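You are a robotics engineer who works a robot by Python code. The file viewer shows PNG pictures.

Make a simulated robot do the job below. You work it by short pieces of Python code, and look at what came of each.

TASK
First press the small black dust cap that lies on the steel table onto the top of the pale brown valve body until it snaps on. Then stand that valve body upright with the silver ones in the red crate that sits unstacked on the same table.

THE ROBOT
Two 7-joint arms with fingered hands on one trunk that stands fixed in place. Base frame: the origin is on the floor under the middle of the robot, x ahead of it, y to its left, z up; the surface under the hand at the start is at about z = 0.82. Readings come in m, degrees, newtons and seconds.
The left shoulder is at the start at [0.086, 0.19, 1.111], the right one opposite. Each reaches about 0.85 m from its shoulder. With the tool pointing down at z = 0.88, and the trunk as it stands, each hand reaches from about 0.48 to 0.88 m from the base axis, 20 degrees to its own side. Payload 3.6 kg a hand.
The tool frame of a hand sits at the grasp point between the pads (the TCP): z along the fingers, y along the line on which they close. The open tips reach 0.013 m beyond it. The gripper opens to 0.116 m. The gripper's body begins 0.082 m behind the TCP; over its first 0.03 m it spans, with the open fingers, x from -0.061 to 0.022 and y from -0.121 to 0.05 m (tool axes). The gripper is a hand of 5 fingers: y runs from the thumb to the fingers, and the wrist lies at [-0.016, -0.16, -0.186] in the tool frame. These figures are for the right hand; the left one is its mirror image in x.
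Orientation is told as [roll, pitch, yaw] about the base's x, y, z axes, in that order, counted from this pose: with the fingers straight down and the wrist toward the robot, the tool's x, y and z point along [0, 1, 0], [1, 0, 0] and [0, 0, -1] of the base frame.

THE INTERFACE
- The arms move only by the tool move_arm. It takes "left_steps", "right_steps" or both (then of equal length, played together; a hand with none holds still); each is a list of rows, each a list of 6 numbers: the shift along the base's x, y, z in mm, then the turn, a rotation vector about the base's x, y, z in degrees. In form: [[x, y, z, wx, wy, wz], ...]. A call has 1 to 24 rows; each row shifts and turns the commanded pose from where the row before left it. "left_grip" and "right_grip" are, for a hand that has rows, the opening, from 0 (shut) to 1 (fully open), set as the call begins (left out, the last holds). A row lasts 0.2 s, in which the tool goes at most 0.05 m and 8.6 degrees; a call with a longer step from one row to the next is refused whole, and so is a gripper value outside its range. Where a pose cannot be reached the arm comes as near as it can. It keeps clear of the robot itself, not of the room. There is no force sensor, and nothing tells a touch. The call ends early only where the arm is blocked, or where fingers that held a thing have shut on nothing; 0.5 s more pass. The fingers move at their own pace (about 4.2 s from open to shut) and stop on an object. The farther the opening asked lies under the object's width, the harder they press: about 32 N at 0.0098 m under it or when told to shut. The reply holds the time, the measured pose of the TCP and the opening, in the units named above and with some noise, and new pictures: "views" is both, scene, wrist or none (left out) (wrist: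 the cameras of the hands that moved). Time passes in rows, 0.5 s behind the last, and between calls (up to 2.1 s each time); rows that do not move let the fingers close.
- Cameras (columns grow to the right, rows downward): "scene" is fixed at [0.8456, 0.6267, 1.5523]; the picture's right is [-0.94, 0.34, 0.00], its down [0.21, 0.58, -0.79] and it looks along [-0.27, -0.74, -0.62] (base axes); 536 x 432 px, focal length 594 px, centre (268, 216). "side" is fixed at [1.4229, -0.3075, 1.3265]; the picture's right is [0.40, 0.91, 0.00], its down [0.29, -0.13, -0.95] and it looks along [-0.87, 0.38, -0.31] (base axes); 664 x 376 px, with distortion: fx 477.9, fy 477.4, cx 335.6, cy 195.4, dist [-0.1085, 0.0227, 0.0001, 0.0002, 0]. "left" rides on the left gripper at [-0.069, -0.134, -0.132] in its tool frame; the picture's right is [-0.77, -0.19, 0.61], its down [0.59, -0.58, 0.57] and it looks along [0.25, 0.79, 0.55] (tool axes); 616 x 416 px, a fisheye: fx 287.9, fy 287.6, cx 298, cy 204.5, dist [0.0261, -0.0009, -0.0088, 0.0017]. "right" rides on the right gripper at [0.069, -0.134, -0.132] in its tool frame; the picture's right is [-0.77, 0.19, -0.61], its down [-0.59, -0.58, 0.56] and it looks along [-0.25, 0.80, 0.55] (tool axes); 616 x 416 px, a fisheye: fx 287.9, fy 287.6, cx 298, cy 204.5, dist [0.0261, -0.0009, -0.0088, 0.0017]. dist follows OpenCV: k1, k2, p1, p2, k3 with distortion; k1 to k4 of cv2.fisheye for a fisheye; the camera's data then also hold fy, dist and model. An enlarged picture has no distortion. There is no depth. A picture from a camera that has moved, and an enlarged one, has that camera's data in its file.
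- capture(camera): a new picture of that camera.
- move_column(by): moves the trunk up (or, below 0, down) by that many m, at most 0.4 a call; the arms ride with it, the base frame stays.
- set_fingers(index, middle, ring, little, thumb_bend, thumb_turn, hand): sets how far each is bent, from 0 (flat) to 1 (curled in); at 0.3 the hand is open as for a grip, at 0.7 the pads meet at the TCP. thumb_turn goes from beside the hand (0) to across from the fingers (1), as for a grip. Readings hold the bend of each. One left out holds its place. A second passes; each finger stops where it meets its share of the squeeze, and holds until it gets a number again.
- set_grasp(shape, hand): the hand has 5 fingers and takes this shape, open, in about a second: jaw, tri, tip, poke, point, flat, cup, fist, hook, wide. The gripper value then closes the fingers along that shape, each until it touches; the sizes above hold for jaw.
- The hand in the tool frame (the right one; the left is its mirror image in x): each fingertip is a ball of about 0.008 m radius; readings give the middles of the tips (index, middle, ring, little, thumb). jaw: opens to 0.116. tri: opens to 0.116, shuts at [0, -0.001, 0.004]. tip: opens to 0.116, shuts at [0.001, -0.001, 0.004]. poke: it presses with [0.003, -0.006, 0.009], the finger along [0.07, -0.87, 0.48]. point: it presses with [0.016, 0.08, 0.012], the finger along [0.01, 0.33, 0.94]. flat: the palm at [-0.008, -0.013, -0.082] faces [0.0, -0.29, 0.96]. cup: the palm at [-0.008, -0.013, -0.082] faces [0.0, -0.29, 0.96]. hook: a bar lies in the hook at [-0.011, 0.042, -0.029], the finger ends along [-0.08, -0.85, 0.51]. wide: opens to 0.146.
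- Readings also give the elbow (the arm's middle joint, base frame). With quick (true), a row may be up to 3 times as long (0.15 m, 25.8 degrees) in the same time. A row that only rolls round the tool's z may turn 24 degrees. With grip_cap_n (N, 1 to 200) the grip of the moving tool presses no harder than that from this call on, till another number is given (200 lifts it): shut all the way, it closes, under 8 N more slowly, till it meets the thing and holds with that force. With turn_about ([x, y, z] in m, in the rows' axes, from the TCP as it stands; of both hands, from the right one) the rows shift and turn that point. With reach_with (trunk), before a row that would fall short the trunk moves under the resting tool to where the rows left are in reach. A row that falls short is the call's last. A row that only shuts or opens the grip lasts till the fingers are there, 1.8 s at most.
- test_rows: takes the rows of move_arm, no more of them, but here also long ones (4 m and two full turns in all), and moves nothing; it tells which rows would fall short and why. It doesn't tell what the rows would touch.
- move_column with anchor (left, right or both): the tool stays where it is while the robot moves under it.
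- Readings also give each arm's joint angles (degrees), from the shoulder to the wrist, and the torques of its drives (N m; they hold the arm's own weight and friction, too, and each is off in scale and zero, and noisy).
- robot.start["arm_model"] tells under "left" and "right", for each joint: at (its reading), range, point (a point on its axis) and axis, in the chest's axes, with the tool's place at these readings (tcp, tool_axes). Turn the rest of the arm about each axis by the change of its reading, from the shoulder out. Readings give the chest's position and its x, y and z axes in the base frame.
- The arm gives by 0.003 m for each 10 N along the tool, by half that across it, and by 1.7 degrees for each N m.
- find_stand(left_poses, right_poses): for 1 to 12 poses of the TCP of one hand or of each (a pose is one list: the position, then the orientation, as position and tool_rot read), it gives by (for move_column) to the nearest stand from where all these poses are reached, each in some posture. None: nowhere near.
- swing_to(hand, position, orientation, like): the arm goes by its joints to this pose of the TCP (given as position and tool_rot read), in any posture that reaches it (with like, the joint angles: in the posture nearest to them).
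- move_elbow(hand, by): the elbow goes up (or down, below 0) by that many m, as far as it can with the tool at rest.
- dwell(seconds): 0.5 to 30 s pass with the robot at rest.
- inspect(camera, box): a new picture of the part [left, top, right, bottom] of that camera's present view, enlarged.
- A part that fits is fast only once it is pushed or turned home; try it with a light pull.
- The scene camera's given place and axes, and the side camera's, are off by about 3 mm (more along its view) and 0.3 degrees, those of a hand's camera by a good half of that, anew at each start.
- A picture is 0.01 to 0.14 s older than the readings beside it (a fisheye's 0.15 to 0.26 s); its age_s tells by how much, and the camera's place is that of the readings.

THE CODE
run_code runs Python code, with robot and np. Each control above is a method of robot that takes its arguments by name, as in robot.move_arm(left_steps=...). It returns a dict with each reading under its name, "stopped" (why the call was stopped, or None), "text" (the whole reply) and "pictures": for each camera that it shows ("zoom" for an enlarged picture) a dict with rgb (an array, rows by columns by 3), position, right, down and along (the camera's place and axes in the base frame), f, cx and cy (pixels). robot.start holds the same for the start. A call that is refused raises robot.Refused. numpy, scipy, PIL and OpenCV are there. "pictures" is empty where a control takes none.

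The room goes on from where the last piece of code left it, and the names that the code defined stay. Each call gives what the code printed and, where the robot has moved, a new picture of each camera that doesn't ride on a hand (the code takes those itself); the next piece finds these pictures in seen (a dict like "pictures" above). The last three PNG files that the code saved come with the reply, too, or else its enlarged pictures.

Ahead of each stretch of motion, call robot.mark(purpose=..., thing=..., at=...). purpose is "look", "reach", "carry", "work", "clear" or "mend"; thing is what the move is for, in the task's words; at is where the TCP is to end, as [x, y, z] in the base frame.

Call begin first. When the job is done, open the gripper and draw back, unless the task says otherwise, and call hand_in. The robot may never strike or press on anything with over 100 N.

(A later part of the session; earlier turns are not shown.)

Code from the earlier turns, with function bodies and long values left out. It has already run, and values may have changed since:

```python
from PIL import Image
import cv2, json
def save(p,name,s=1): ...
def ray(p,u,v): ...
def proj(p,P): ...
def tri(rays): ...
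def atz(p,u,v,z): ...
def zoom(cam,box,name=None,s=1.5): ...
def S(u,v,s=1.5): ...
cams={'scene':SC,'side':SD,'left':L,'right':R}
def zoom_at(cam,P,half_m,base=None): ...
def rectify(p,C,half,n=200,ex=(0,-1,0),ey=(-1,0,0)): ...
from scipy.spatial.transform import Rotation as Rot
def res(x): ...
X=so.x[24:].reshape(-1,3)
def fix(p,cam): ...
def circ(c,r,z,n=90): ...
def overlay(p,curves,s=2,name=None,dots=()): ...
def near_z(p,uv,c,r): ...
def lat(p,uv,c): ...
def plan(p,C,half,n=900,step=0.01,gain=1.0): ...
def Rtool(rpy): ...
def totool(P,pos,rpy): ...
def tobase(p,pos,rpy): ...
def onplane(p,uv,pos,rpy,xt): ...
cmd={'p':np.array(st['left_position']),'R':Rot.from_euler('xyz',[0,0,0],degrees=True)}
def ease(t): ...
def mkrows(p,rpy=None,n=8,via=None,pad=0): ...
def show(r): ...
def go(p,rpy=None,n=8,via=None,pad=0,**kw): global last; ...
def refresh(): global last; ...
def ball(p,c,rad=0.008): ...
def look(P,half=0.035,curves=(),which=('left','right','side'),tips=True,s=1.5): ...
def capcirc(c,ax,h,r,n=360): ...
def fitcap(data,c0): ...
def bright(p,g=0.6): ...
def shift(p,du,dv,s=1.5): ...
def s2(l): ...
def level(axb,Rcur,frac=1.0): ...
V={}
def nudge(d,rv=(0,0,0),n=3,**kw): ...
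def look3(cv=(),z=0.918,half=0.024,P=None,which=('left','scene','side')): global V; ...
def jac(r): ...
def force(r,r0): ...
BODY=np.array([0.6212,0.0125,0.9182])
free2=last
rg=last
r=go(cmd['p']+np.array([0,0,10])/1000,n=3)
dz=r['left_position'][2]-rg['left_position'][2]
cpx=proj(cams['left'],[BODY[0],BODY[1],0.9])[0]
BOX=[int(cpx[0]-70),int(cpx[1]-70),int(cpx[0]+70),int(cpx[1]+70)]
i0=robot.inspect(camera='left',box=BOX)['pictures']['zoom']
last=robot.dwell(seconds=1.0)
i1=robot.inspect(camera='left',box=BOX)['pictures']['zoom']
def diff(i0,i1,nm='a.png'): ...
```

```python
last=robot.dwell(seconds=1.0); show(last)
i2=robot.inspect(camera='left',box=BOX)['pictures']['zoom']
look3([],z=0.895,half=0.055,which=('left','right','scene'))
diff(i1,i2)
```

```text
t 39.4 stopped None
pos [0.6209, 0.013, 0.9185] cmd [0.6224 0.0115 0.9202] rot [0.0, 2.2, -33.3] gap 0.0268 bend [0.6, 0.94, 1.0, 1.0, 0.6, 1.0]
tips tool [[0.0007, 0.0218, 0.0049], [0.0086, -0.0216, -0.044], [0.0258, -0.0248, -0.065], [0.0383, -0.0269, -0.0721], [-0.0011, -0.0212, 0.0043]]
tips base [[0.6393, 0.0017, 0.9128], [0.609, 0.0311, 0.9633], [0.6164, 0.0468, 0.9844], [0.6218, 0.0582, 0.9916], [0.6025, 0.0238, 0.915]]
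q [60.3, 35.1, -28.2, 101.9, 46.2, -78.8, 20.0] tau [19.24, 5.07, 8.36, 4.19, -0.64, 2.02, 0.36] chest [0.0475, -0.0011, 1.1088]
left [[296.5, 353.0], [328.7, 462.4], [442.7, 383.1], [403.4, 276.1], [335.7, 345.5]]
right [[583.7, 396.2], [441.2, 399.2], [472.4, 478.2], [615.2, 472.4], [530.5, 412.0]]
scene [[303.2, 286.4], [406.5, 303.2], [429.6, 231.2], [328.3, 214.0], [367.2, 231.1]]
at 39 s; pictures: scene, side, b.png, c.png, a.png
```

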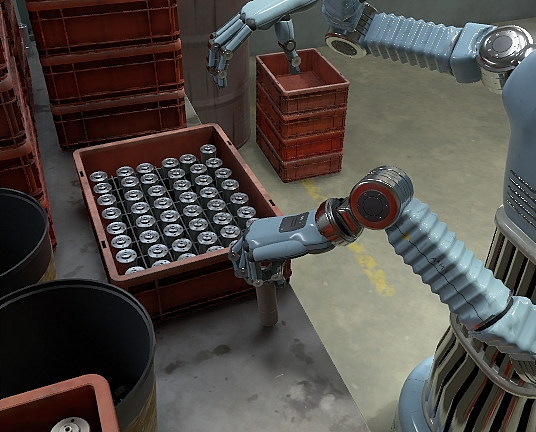

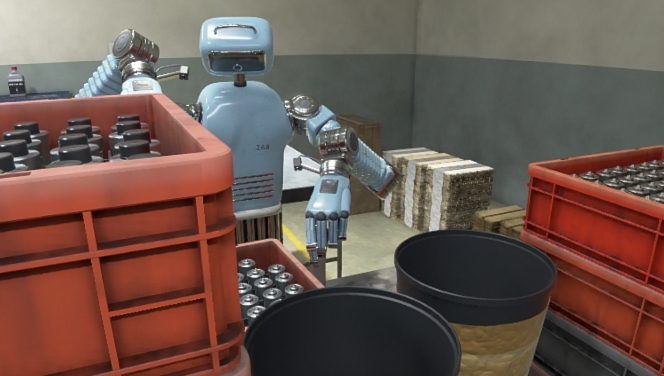

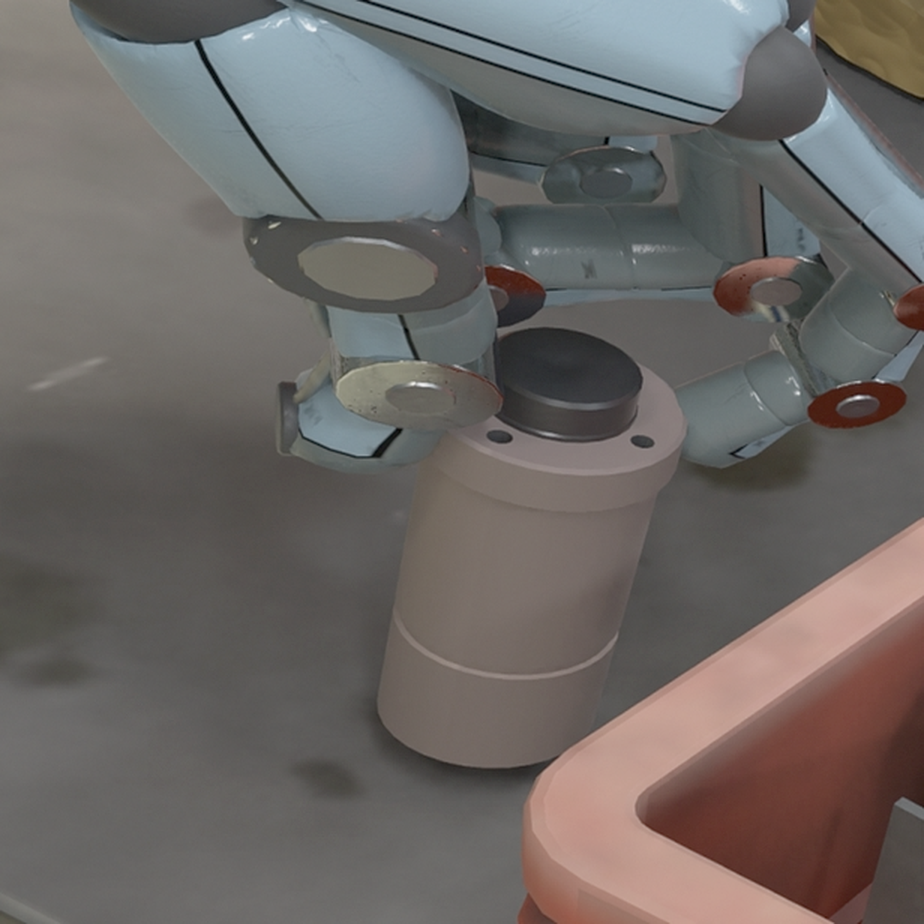

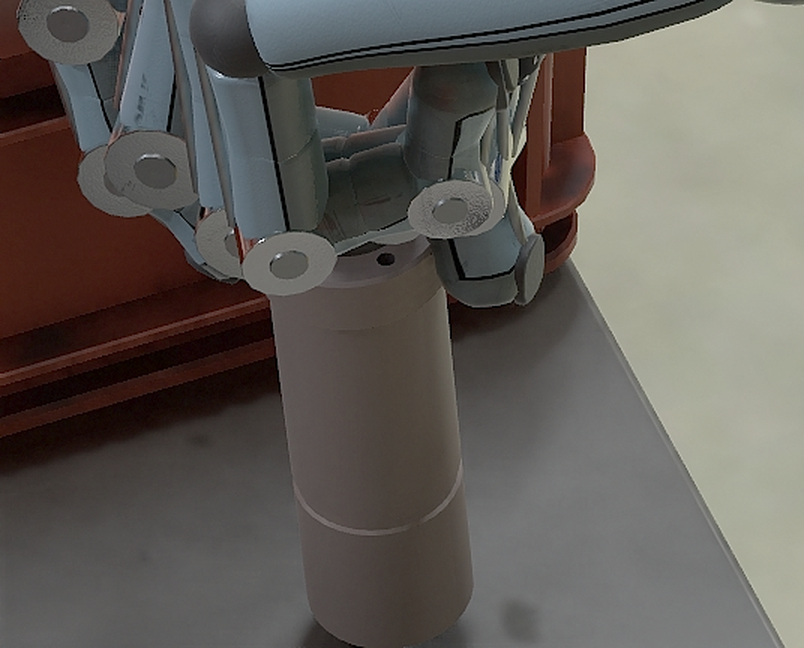

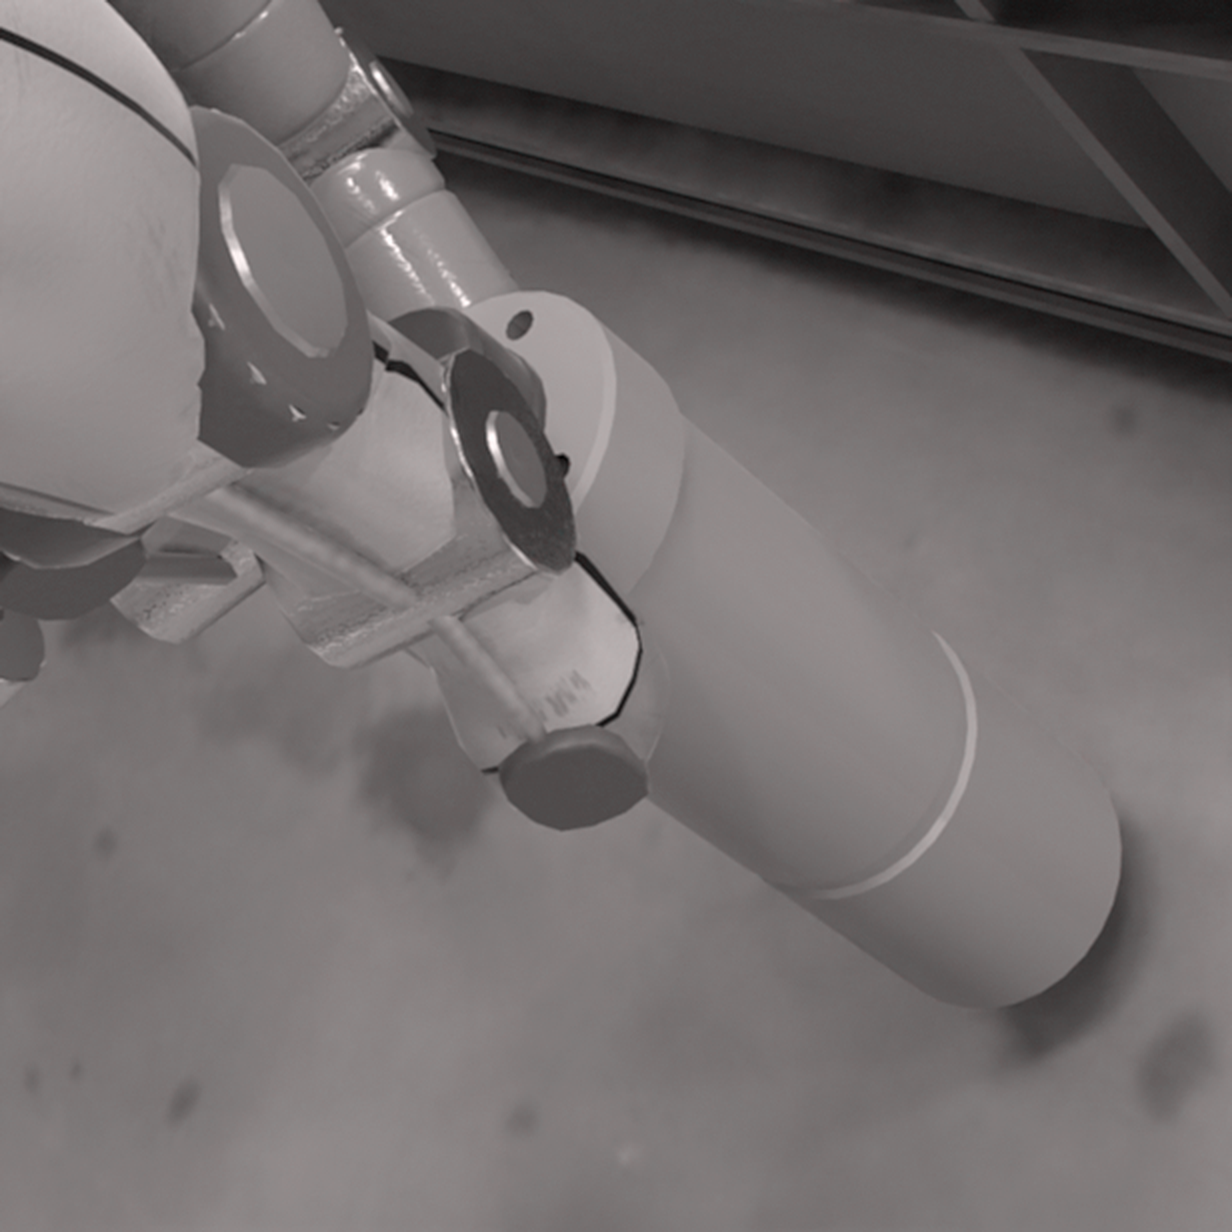

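```python
Bb=(0.0006,0.015); Br=(0.0314,0.0151); Bc=(0.0814,0.0165); Bt=(0.0914,0.0163); Bk=(0.1001,0.0091)
vr=V['right']; vs=V['scene']; vl=fix(i2,'left')
data=[(vr,Bb,[(379,715),(410,752),(470,768),(520,767)]),(vr,Br,[(394,615),(440,660),(520,677),(580,668),(617,638)]),(vr,Bc,[(430,475),(490,503),(560,511),(620,506),(660,488)]),(vr,Bt,[(470,453),(570,474),(650,464),(683,435)]),(vr,Bk,[(520,393),(580,405),(638,388),(560,328)]),
(vs,Bb,[(312,612),(345,638),(395,647),(440,635),(471,597)]),(vs,Br,[(296,487),(330,520),(382,532),(430,519),(462,472)]),(vs,Bc,[(300,318),(360,331),(420,316)]),
(vl,Bb,s2([(1112,795),(1121,860),(1100,935),(1050,990),(985,1008),(935,997)])),(vl,Br,s2([(935,637),(971,720),(945,820),(880,882),(820,895)]))]
c,ax,e=fitcap(data,[.617,.015,.828]); print(c,ax,e,np.degrees(np.arccos(ax[2])))
print(fitcap(data[:-2],[.617,.015,.828]))
bt=totool(c,last['left_position'],last['left_tool_rot']); bax=ax@Rtool(last['left_tool_rot']); print(bt,bax)
# crate coordinates
CO=np.array([0.5577,-0.0618]); ang=np.radians(3.3); ea=np.array([np.cos(ang),np.sin(ang)]); eb=np.array([np.sin(ang),-np.cos(ang)])
def ab(P): P=np.array(P); return np.round([(P[:2]-CO)@ea*1000,(P[:2]-CO)@eb*1000,P[2]*1000],1)
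def fromab(a,b,z): return np.r_[CO+ea*a/1000+eb*b/1000,z]
print('cross',ab([.6108,-.1031,.8917]),'A',ab(X[0]),'B',ab(X[12]),'C',ab(X[1]))
pos=np.array(last['left_position']); rp=last['left_tool_rot']
dip=onplane(vr,S(857,405),pos,rp,-0.009); print('DIP',dip)
tip_,e=tri([ray(vl,*S(518,458,2)),ray(vr,*S(419,396))]); print('thumb IP',totool(tip_,pos,rp),e)
nail=onplane(vl,S(572,780,2),pos,rp,-0.001); print('nail',nail)
Rm=Rot.from_euler('xyz',rp,degrees=True)
Rn=level(ax,Rm,0.6); rpyP=Rn.as_euler('xyz',degrees=True)
tgP=fromab(29.5,23.5,0.824)-Rtool(rpyP)@bt; print(rpyP,tgP)
for nm,v in [('div level',bt+bax*.068),('collar',bt+bax*.087),('thumb',last['left_fingertips'][4]),('index',last['left_fingertips'][0]),('dip',dip+[.009,0,0]),('little',last['left_fingertips'][3])]: print(nm,ab(tobase(v,tgP,rpyP)))
```

```text
[0.6164 0.0136 0.829 ] [ 0.0786 -0.0266  0.9965] 0.44383700823267125 4.76256974656889
(array([0.6167, 0.0137, 0.8292]), array([ 0.0747, -0.029 ,  0.9968]), np.float64(0.4210689726282894))
[-0.002  -0.0007  0.0896] [ 0.0209  0.042  -0.9989]
cross [ 50.6  44.3 891.7] A [ 30.7  65.6 922.1] B [ 78.1  21.5 922.2] C [ 77.8  63.  922.1]
DIP [-0.009   0.0417 -0.0122]
thumb IP [-0.0128 -0.016  -0.0172] [0.7, 0.7]
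nail [-0.001  -0.0293  0.0016]
[  0.7201  -0.5654 -33.2897] [ 0.5888 -0.0827  0.9136]
div level [ 31.6  24.3 892. ]
collar [ 32.2  24.6 911. ]
thumb [ 12.2  10.9 909.1]
index [ 47.9  35.1 909. ]
dip [ 63.1  47.5 926.2]
little [ 30.  -23.8 985.9]
at 39 s; pictures: none, as the robot has not moved
```

```python
Rn=level(ax,Rm,0.85); rpyP=Rn.as_euler('xyz',degrees=True); rpyP[2]=-33
tg=fromab(26,22,0.936)-Rtool(rpyP)@bt+[0,0,0.0015]
p0=cmd['p'].copy(); via=[p0+[0,0.002,0.13],[0.618,0.0,1.10],[tg[0],tg[1]-0.002,1.085]]
rows,_,_=mkrows(tg,rpyP,18,via)
pts=p0+np.cumsum(np.array(rows)[:,:3],0)/1000
B=np.array([ab(p+Rtool(rpyP)@bt) for p in pts]); print(B)
m=(B[:,1]>-32)&(B[:,1]<18); print(B[m,2].min())
t=robot.test_rows(left_steps=rows)['text']; print(t)
if B[m,2].min()>952 and 'every row is in reach' in t:
    r=go(tg,rpyP,n=18,via=via,pad=1)
    c=tobase(bt,r['left_position'],r['left_tool_rot']); ax=Rtool(r['left_tool_rot'])@bax; print(ab(c),ax)
    cv=[capcirc(c,ax,*k,30) for k in (Bb,Br,Bt)]
    look3(cv+[circ(c,.015,.8917,30)],P=c+[0,0,0.025],half=0.075,which=('left','scene','side'))
```

```text
[[ 70.2 -68.  835.2]
 [ 70.2 -68.1 847.8]
 [ 70.  -67.9 866.5]
 [ 69.6 -67.1 888.6]
 [ 68.5 -65.  911.9]
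 [ 66.6 -61.1 934.1]
 [ 63.7 -54.9 953.4]
 [ 59.6 -46.3 968.4]
 [ 54.5 -35.6 978.4]
 [ 48.7 -23.5 983.1]
 [ 42.7 -11.1 983. ]
 [ 37.1   0.3 978.7]
 [ 32.5   9.6 971.4]
 [ 29.1  16.3 962.5]
 [ 27.1  20.1 953.2]
 [ 26.3  21.7 945.1]
 [ 26.   22.  939.5]
 [ 26.   22.  937.5]]
962.5
every row is in reach
left fingertips at the last pose, as now bent (base frame): [[0.602, -0.092, 1.022], [0.569, -0.061, 1.07], [0.574, -0.045, 1.091], [0.579, -0.034, 1.099], [0.565, -0.07, 1.022]]
t 43.2 stopped None
pos [0.583, -0.0805, 1.0271] cmd [ 0.5835 -0.0808  1.0271] rot [1.2, -1.6, -33.0] gap 0.0268 bend [0.6, 0.94, 1.0, 1.0, 0.6, 1.0]
tips tool [[0.0007, 0.0218, 0.0049], [0.0086, -0.0216, -0.044], [0.0258, -0.0248, -0.065], [0.0383, -0.0269, -0.0721], [-0.0011, -0.0212, 0.0043]]
tips base [[0.6018, -0.0918, 1.0228], [0.568, -0.0616, 1.0707], [0.574, -0.0455, 1.0919], [0.5788, -0.0339, 1.0992], [0.5648, -0.0699, 1.0222]]
q [76.3, 27.3, -31.7, 105.8, 43.3, -91.1, 34.5] tau [19.29, 3.8, 8.16, 2.73, -1.3, 1.93, 0.32] chest [0.0475, -0.0012, 1.1087]
[ 25.6  21.3 937.5] [ 0.0118 -0.0077  0.9999]
left [[161.1, 766.1], [175.4, 854.6], [238.5, 818.6], [221.2, 730.4], [179.8, 784.8]]
scene [[316.0, 805.4], [395.1, 818.3], [412.8, 763.1], [335.3, 750.0], [365.0, 763.1]]
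side [[893.1, 465.3], [904.3, 437.0], [840.8, 432.3], [827.8, 460.1], [866.4, 426.9]]
at 43 s; pictures: scene, side, a.png, b.png, c.png
```

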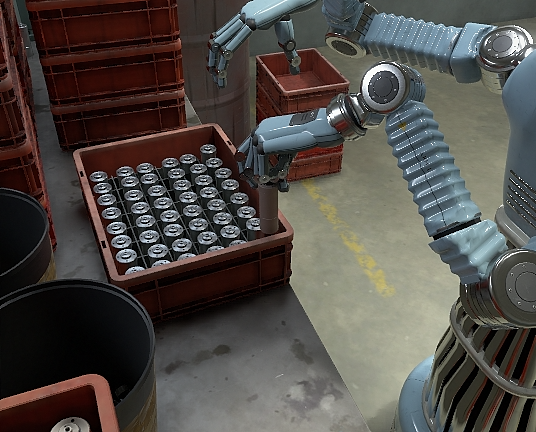

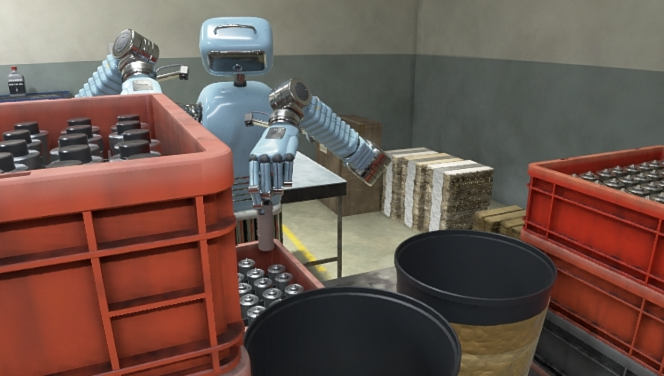

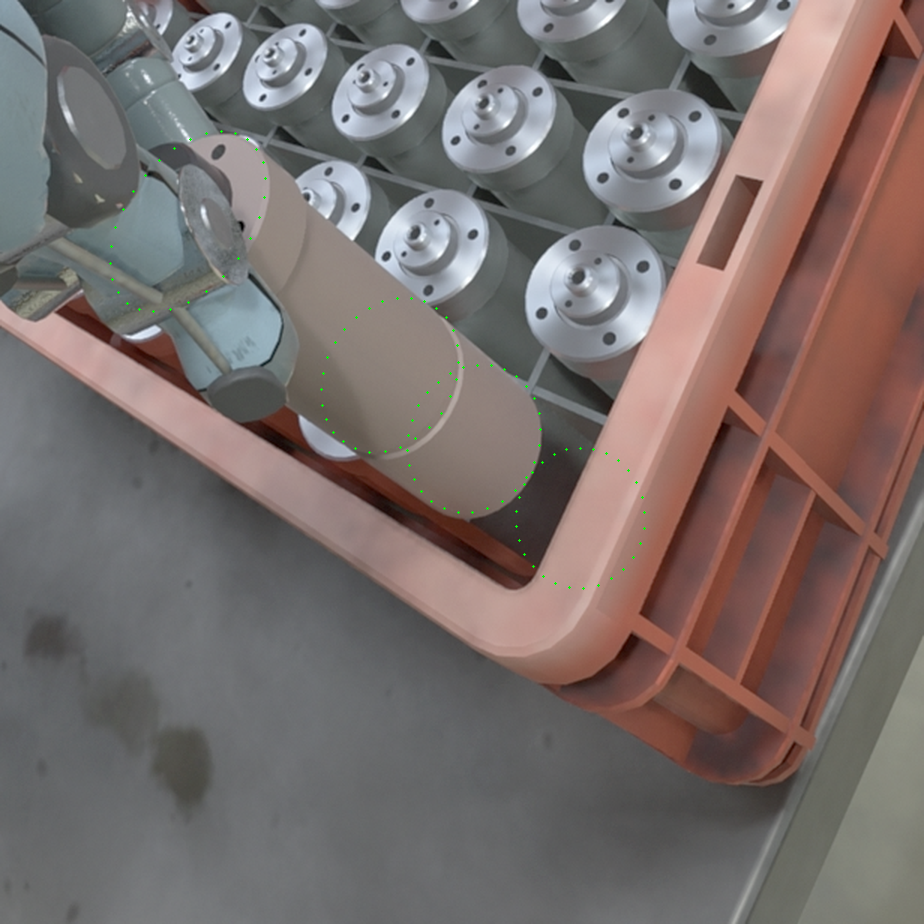

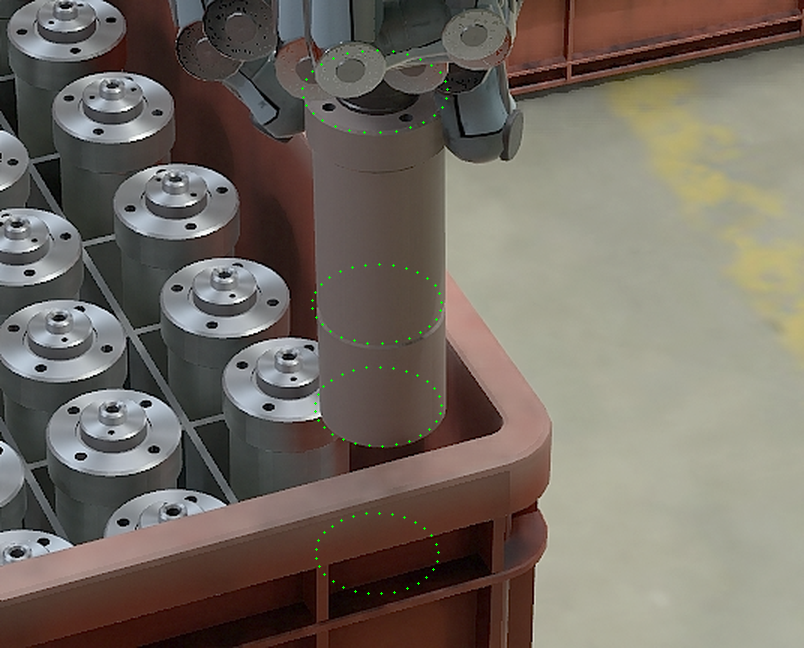

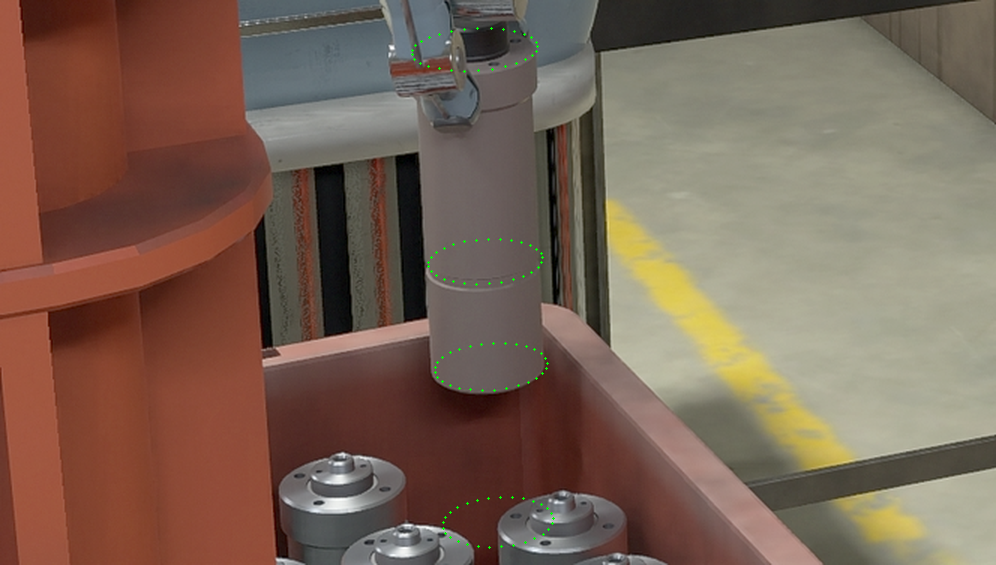

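```python
held=last
p0=cmd['p'].copy(); sh=np.r_[ea*0.0056+eb*0.0018,0]
r=go(p0+sh+[0,0,-0.106],n=12,via=[p0+sh*0.8+[0,0,-0.035],p0+sh+[0,0,-0.07]])
c=tobase(bt,r['left_position'],r['left_tool_rot']); ax=Rtool(r['left_tool_rot'])@bax; print(ab(c),ax,force(r,held))
cv=[capcirc(c,ax,*k,30) for k in (Bt,)]
look3(cv,P=c+[0,0,0.09],half=0.055,which=('left','right','side'))
```

```text
t 45.9 stopped None
pos [0.5882, -0.0807, 0.9202] cmd [ 0.5892 -0.0823  0.9211] rot [1.2, -1.5, -33.0] gap 0.0268 bend [0.6, 0.94, 1.0, 1.0, 0.6, 1.0]
tips tool [[0.0007, 0.0218, 0.0049], [0.0086, -0.0216, -0.044], [0.0258, -0.0248, -0.065], [0.0383, -0.0269, -0.0721], [-0.0011, -0.0212, 0.0043]]
tips base [[0.607, -0.092, 0.9159], [0.5733, -0.0619, 0.9638], [0.5793, -0.0458, 0.9851], [0.5841, -0.0342, 0.9924], [0.57, -0.0701, 0.9153]]
q [64.7, 27.4, -38.8, 106.6, 34.4, -80.0, 34.5] tau [18.73, 3.46, 8.51, 3.83, -1.2, 1.61, 0.33] chest [0.0483, 0.0002, 1.108]
[ 30.6  21.7 830.6] [ 0.0133 -0.0086  0.9999] [-4.0757  1.9541  1.4002]
left [[-49.2, 954.9], [-60.2, 1088.9], [32.0, 1027.1], [37.7, 894.0], [-48.9, 976.1]]
right [[177.6, -12.3], [24.5, -9.1], [58.0, 75.8], [211.6, 69.6], [120.4, 4.6]]
side [[1018.8, 328.5], [1034.2, 289.8], [947.2, 283.3], [929.3, 321.5], [982.2, 275.9]]
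at 46 s; pictures: scene, side, a.png, b.png, c.png
```

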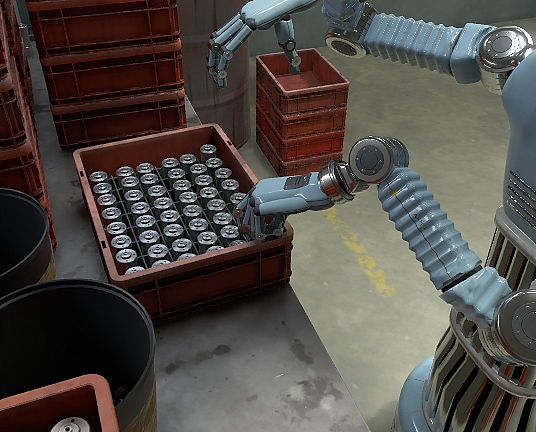

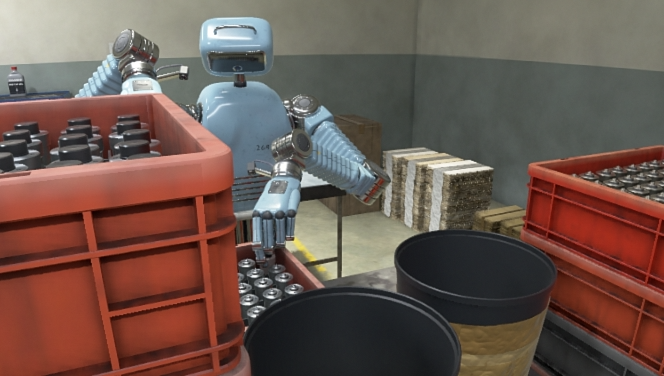

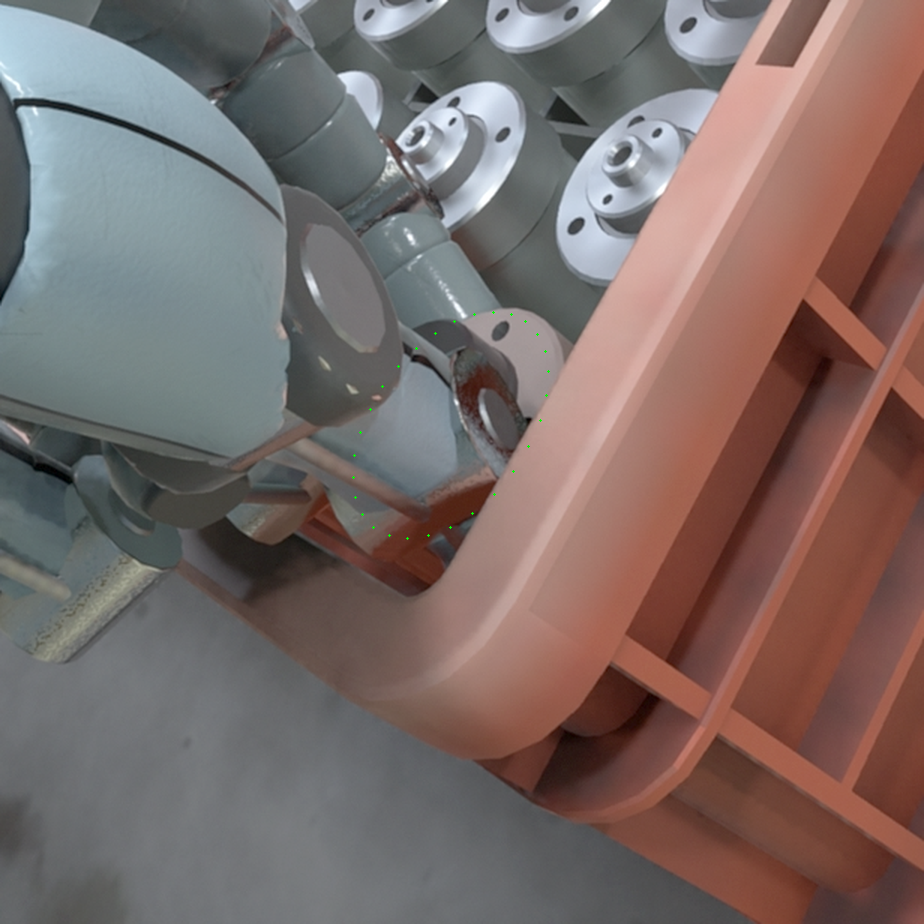

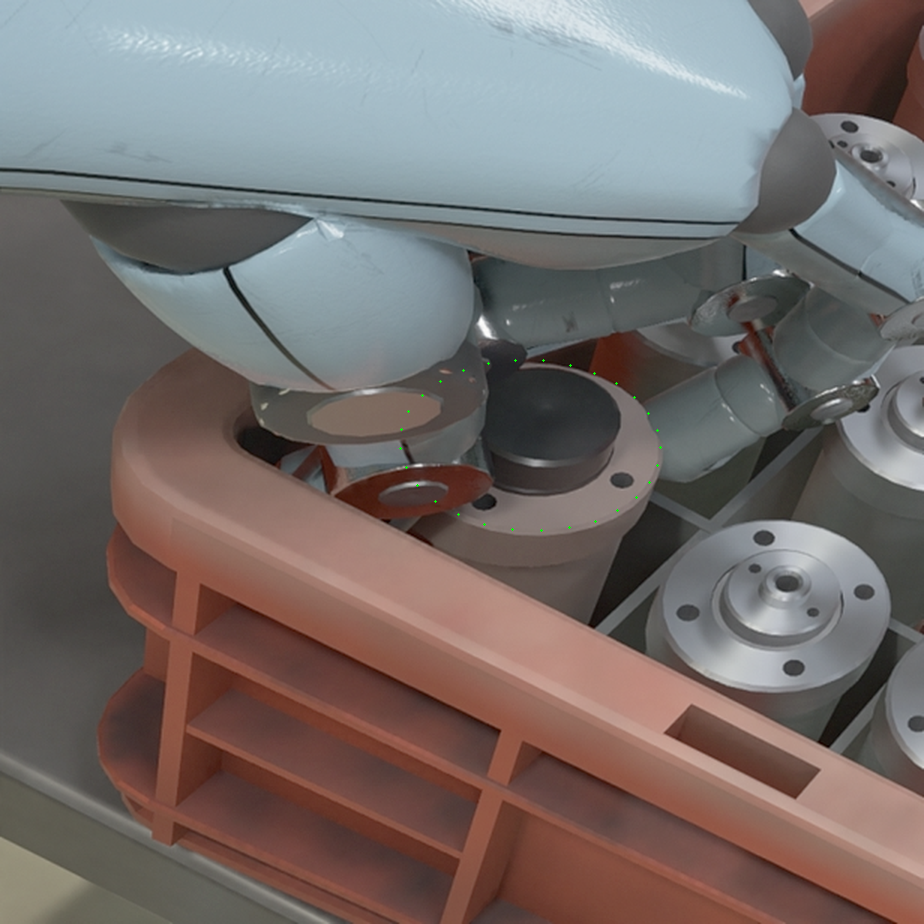

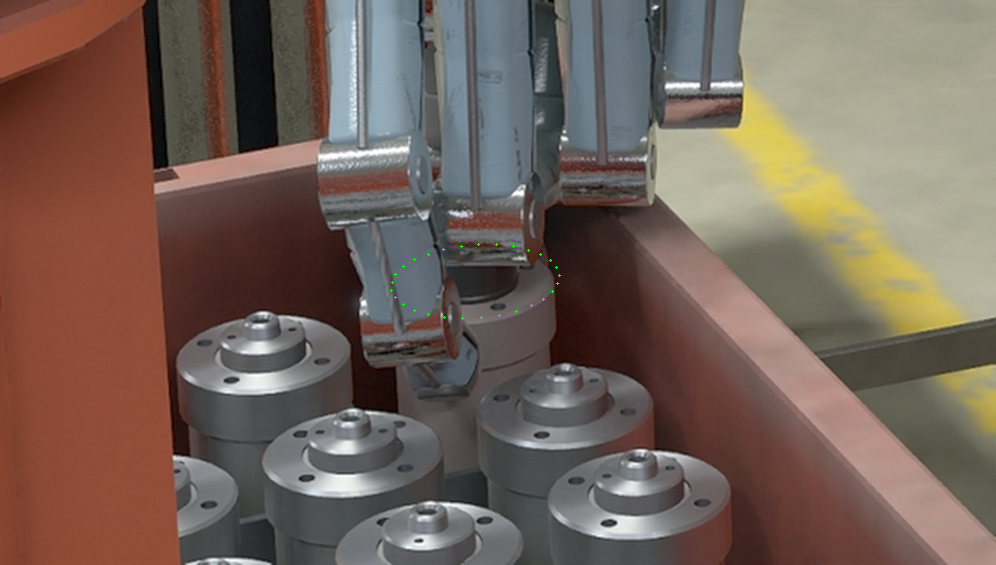

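```python
held=last
r=go(cmd['p']+np.r_[eb*0.0012,-0.0072],n=3,pad=1)
c=tobase(bt,r['left_position'],r['left_tool_rot']); ax=Rtool(r['left_tool_rot'])@bax; print(ab(c),ax,force(r,held))
print([ab(t) for t in tobase(r['left_fingertips'],r['left_position'],r['left_tool_rot'])[[0,4]]])
look3([circ(c+ax*.09,.0163,.9152,30)],P=c+[0,0,0.09],half=0.055,which=('left','right','side'))
```

```text
t 46.8 stopped None
pos [0.5893, -0.083, 0.9147] cmd [ 0.5892 -0.0835  0.9139] rot [1.3, -1.6, -33.0] gap 0.0268 bend [0.6, 0.94, 1.0, 1.0, 0.6, 1.0]
tips tool [[0.0007, 0.0218, 0.0049], [0.0086, -0.0216, -0.044], [0.0258, -0.0248, -0.065], [0.0383, -0.0269, -0.0721], [-0.0011, -0.0212, 0.0043]]
tips base [[0.6081, -0.0943, 0.9104], [0.5743, -0.0642, 0.9583], [0.5802, -0.0481, 0.9796], [0.585, -0.0365, 0.9869], [0.5711, -0.0724, 0.9098]]
q [64.1, 27.2, -39.3, 106.4, 33.7, -79.4, 34.5] tau [16.94, 3.56, 7.25, 3.65, -0.95, 1.18, 0.32] chest [0.048, 0.0001, 1.108]
[ 31.8  24.  825.1] [ 0.0109 -0.0091  0.9999] [-1.6492  0.8375 -2.6266]
[array([ 48.5,  35.3, 910.4]), array([ 12.8,  11.3, 909.8])]
left [[-88.0, 966.5], [-101.7, 1102.3], [-8.6, 1039.0], [-0.1, 904.2], [-89.9, 987.2]]
right [[157.0, -46.2], [1.3, -43.0], [35.3, 43.4], [191.5, 37.0], [98.9, -29.0]]
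side [[1028.2, 297.8], [1043.5, 259.1], [956.6, 252.6], [938.8, 290.8], [991.7, 245.3]]
at 47 s; pictures: scene, side, a.png, b.png, c.png
```

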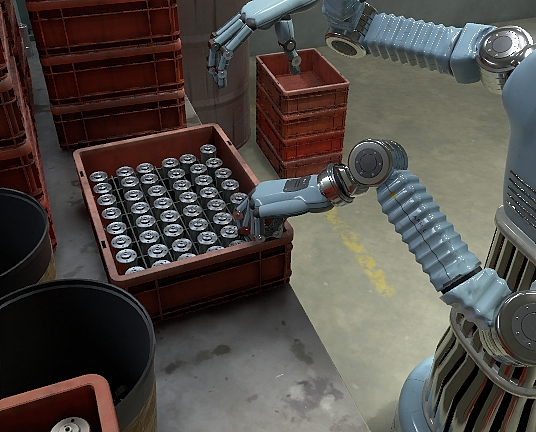

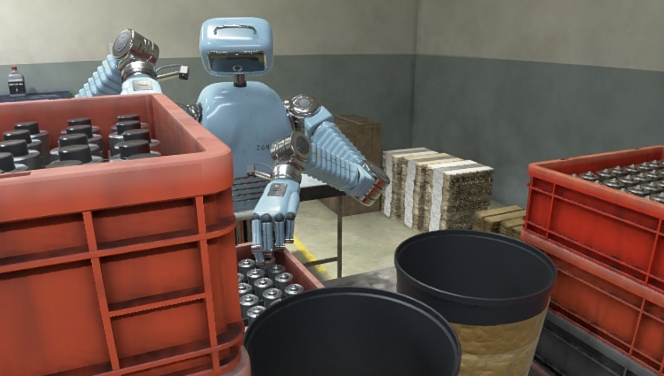

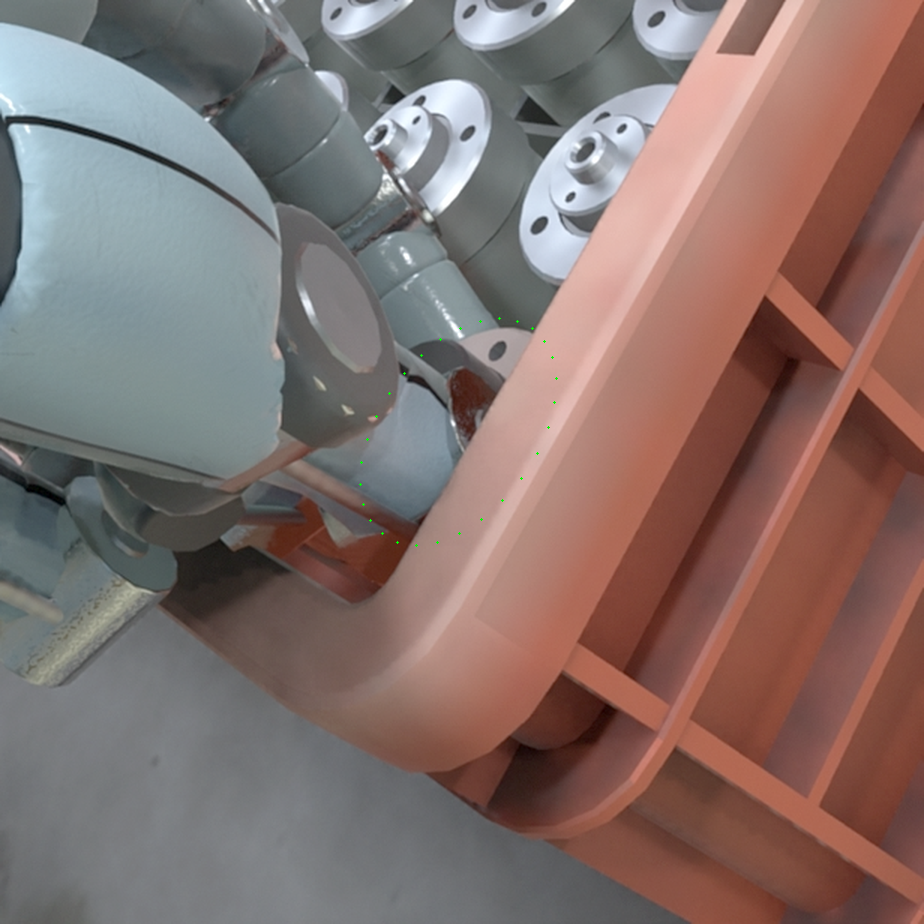

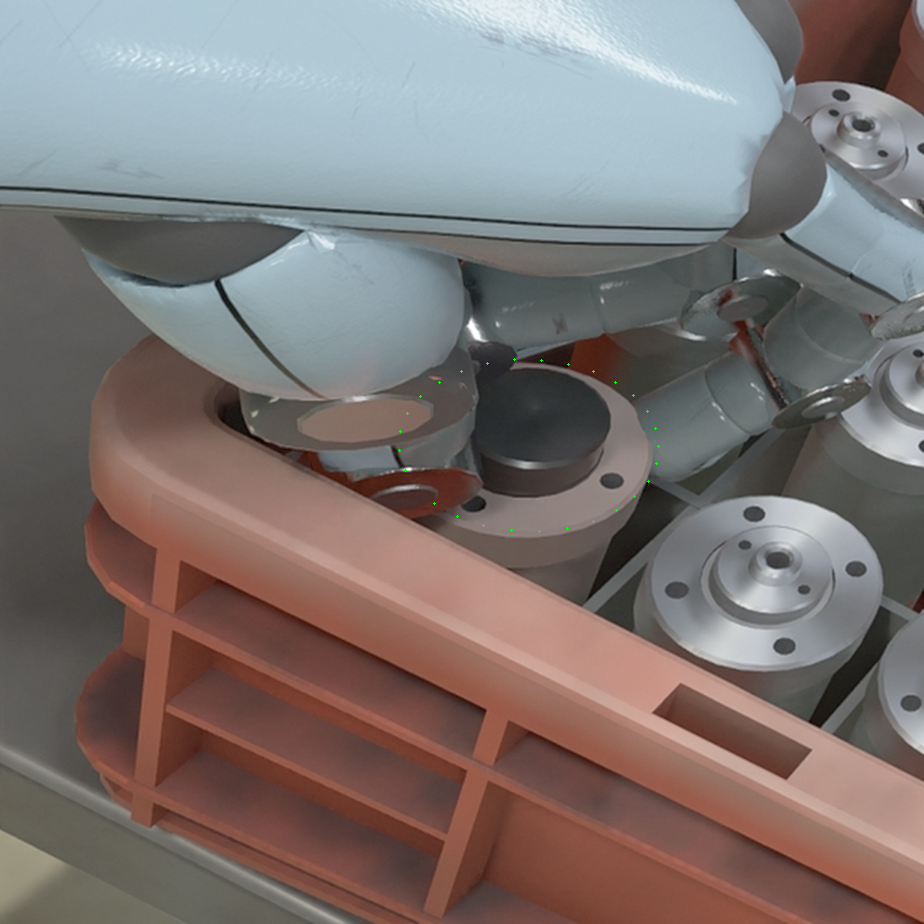

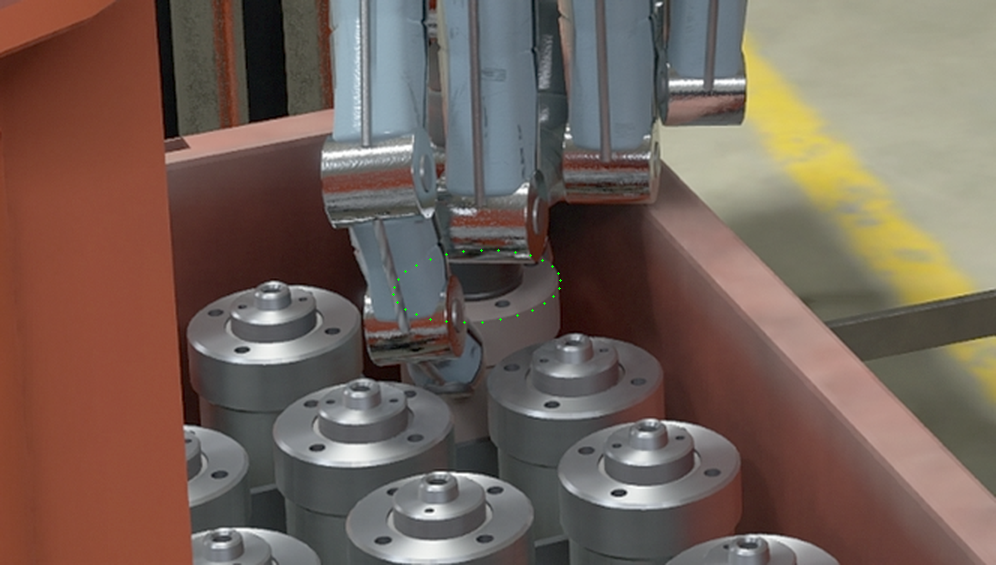

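```python
robot.mark(purpose='clear',thing='pale brown valve body',at=[0.555,0.03,1.08])
r=go(cmd['p']+np.array([0.0006,-0.0004,0.001]),n=1,pad=3,left_grip=0.295)
print(force(r,held)); print([ab(t) for t in tobase(r['left_fingertips'],r['left_position'],r['left_tool_rot'])[[0,4]]])
look3([circ(c+ax*.09,.0163,.9152,30)],P=c+[0,0,0.09],half=0.05,which=('left','right','side'))
```

```text
t 47.9 stopped None
pos [0.5891, -0.0832, 0.9156] cmd [ 0.5898 -0.0839  0.9149] rot [1.2, -1.6, -32.9] gap 0.0341 bend [0.58, 0.94, 1.0, 1.0, 0.59, 1.0]
tips tool [[-0.0006, 0.0247, 0.0049], [0.0098, -0.0215, -0.0441], [0.0258, -0.0248, -0.065], [0.039, -0.0265, -0.0721], [-0.002, -0.0238, 0.0044]]
tips base [[0.6097, -0.0971, 0.9114], [0.5748, -0.0634, 0.9593], [0.58, -0.0482, 0.9804], [0.5855, -0.0362, 0.9877], [0.5682, -0.0719, 0.9105]]
q [64.3, 27.1, -39.2, 106.1, 33.8, -79.4, 34.4] tau [15.18, 2.36, 5.8, 3.11, -0.26, 0.77, 0.27] chest [0.048, 0.0002, 1.108]
[-1.9862 -1.1455 -6.5627]
[array([ 49.9,  38.2, 911.4]), array([  9.9,  10.7, 910.5])]
left [[-150.5, 1025.5], [-165.7, 1178.7], [-61.7, 1108.7], [-52.6, 956.6], [-152.5, 1050.2]]
right [[106.3, -93.5], [-66.1, -89.9], [-28.4, 5.7], [144.4, -1.3], [41.9, -74.5]]
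side [[1085.5, 293.9], [1102.4, 251.5], [1007.0, 244.4], [987.4, 286.2], [1045.5, 236.3]]
at 48 s; pictures: scene, side, a.png, b.png, c.png
```

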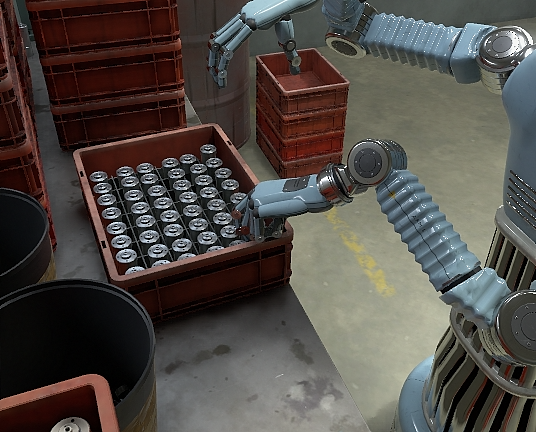

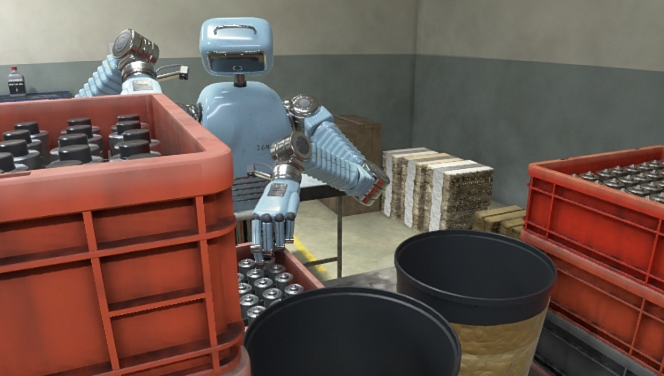

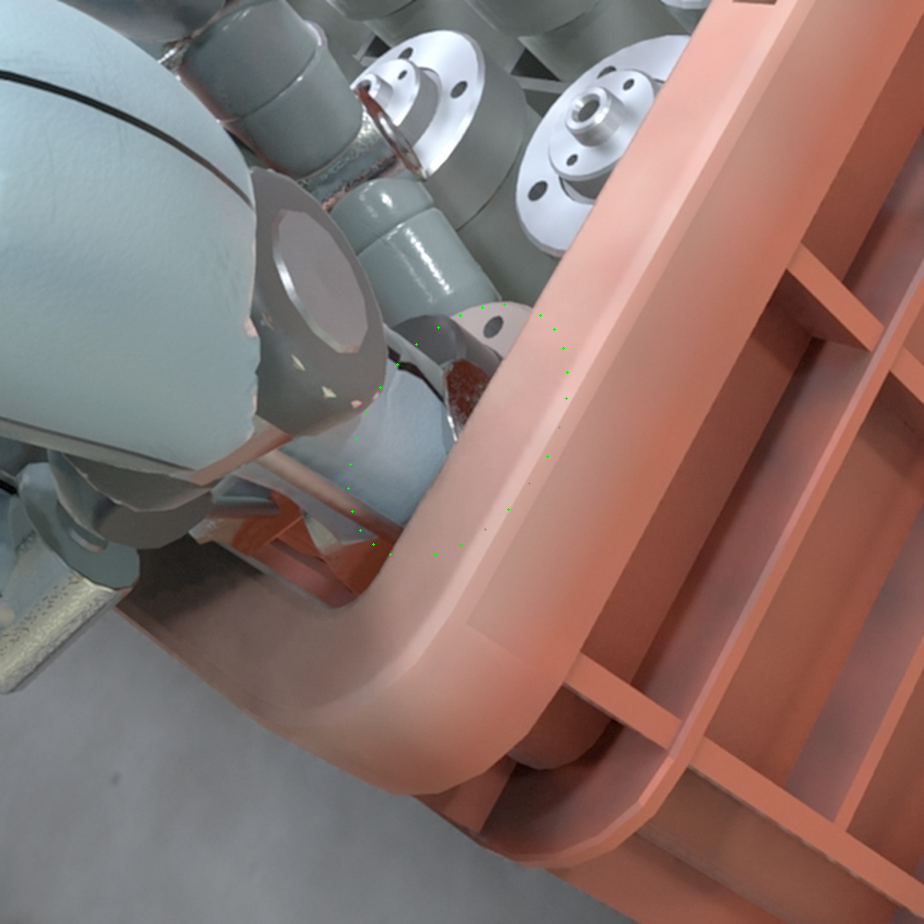

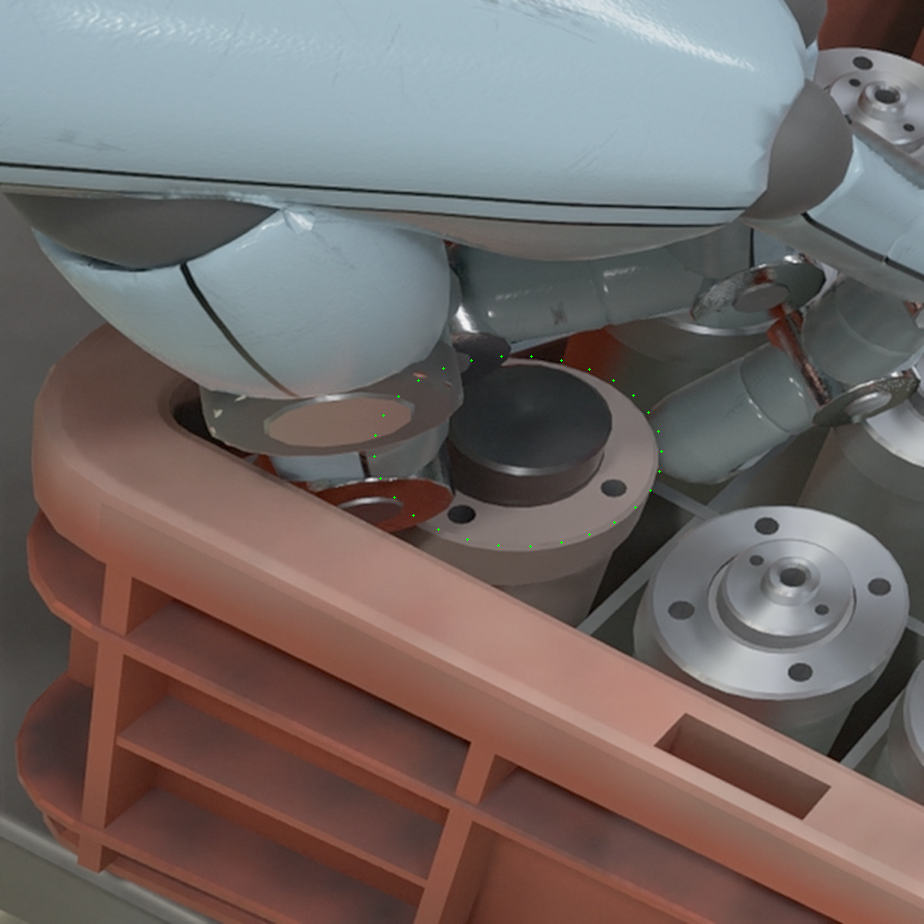

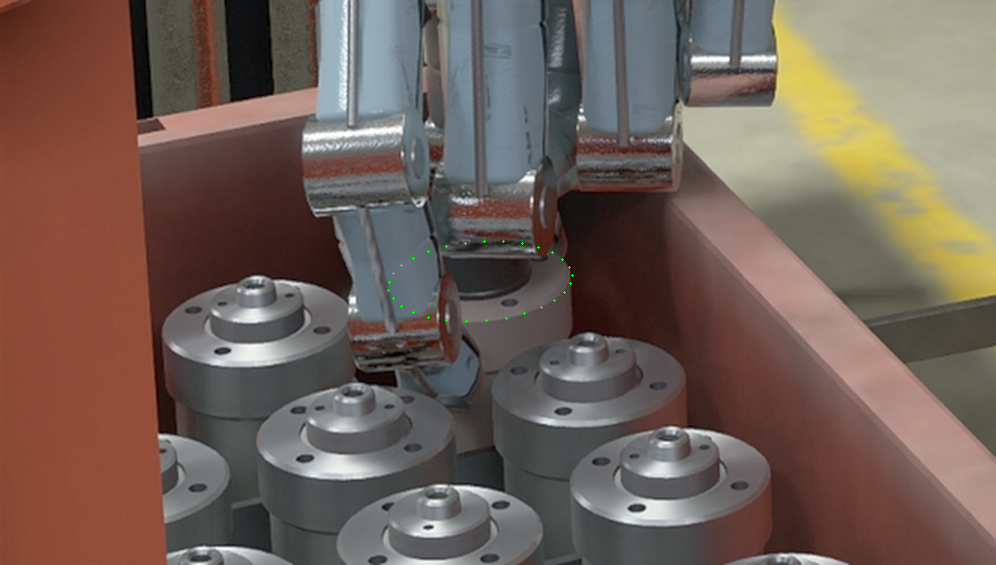

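```python
p0=cmd['p'].copy()
r=go(p0+[0.0008,-0.0005,0.055],n=7,via=[p0+[0.0008,-0.0005,0.010]])
print(force(r,held))
look3([circ(c+ax*.09,.0163,.9152,30)],P=c+[0,0,0.1],half=0.05,which=('left','right','side'))
```

```text
t 49.8 stopped None
pos [0.589, -0.0843, 0.9687] cmd [ 0.5906 -0.0844  0.9699] rot [1.1, -1.6, -32.9] gap 0.0348 bend [0.58, 0.93, 0.97, 0.98, 0.58, 1.0]
tips tool [[0.0007, 0.0252, 0.0042], [0.0106, -0.021, -0.0416], [0.0258, -0.0268, -0.0551], [0.0376, -0.03, -0.0635], [-0.001, -0.0252, 0.0042]]
tips base [[0.6107, -0.0974, 0.9652], [0.5757, -0.064, 1.0099], [0.5786, -0.0481, 1.0235], [0.5821, -0.0365, 1.032], [0.5674, -0.0715, 0.9638]]
q [70.3, 27.1, -35.7, 105.6, 38.6, -84.8, 34.2] tau [16.66, 3.7, 6.71, 2.65, -0.81, 1.14, 0.29] chest [0.0479, 0.0003, 1.108]
[ 1.1524 -0.3324 -4.6935]
left [[-116.9, 999.5], [-109.5, 1151.9], [-4.4, 1088.5], [-17.4, 936.7], [-99.6, 1030.0]]
right [[101.1, -51.3], [-70.0, -47.8], [-32.5, 47.1], [139.1, 40.2], [37.3, -32.5]]
side [[1086.2, 349.2], [1103.1, 306.6], [1007.5, 299.5], [987.9, 341.5], [1046.0, 291.4]]
at 50 s; pictures: scene, side, a.png, b.png, c.png
```

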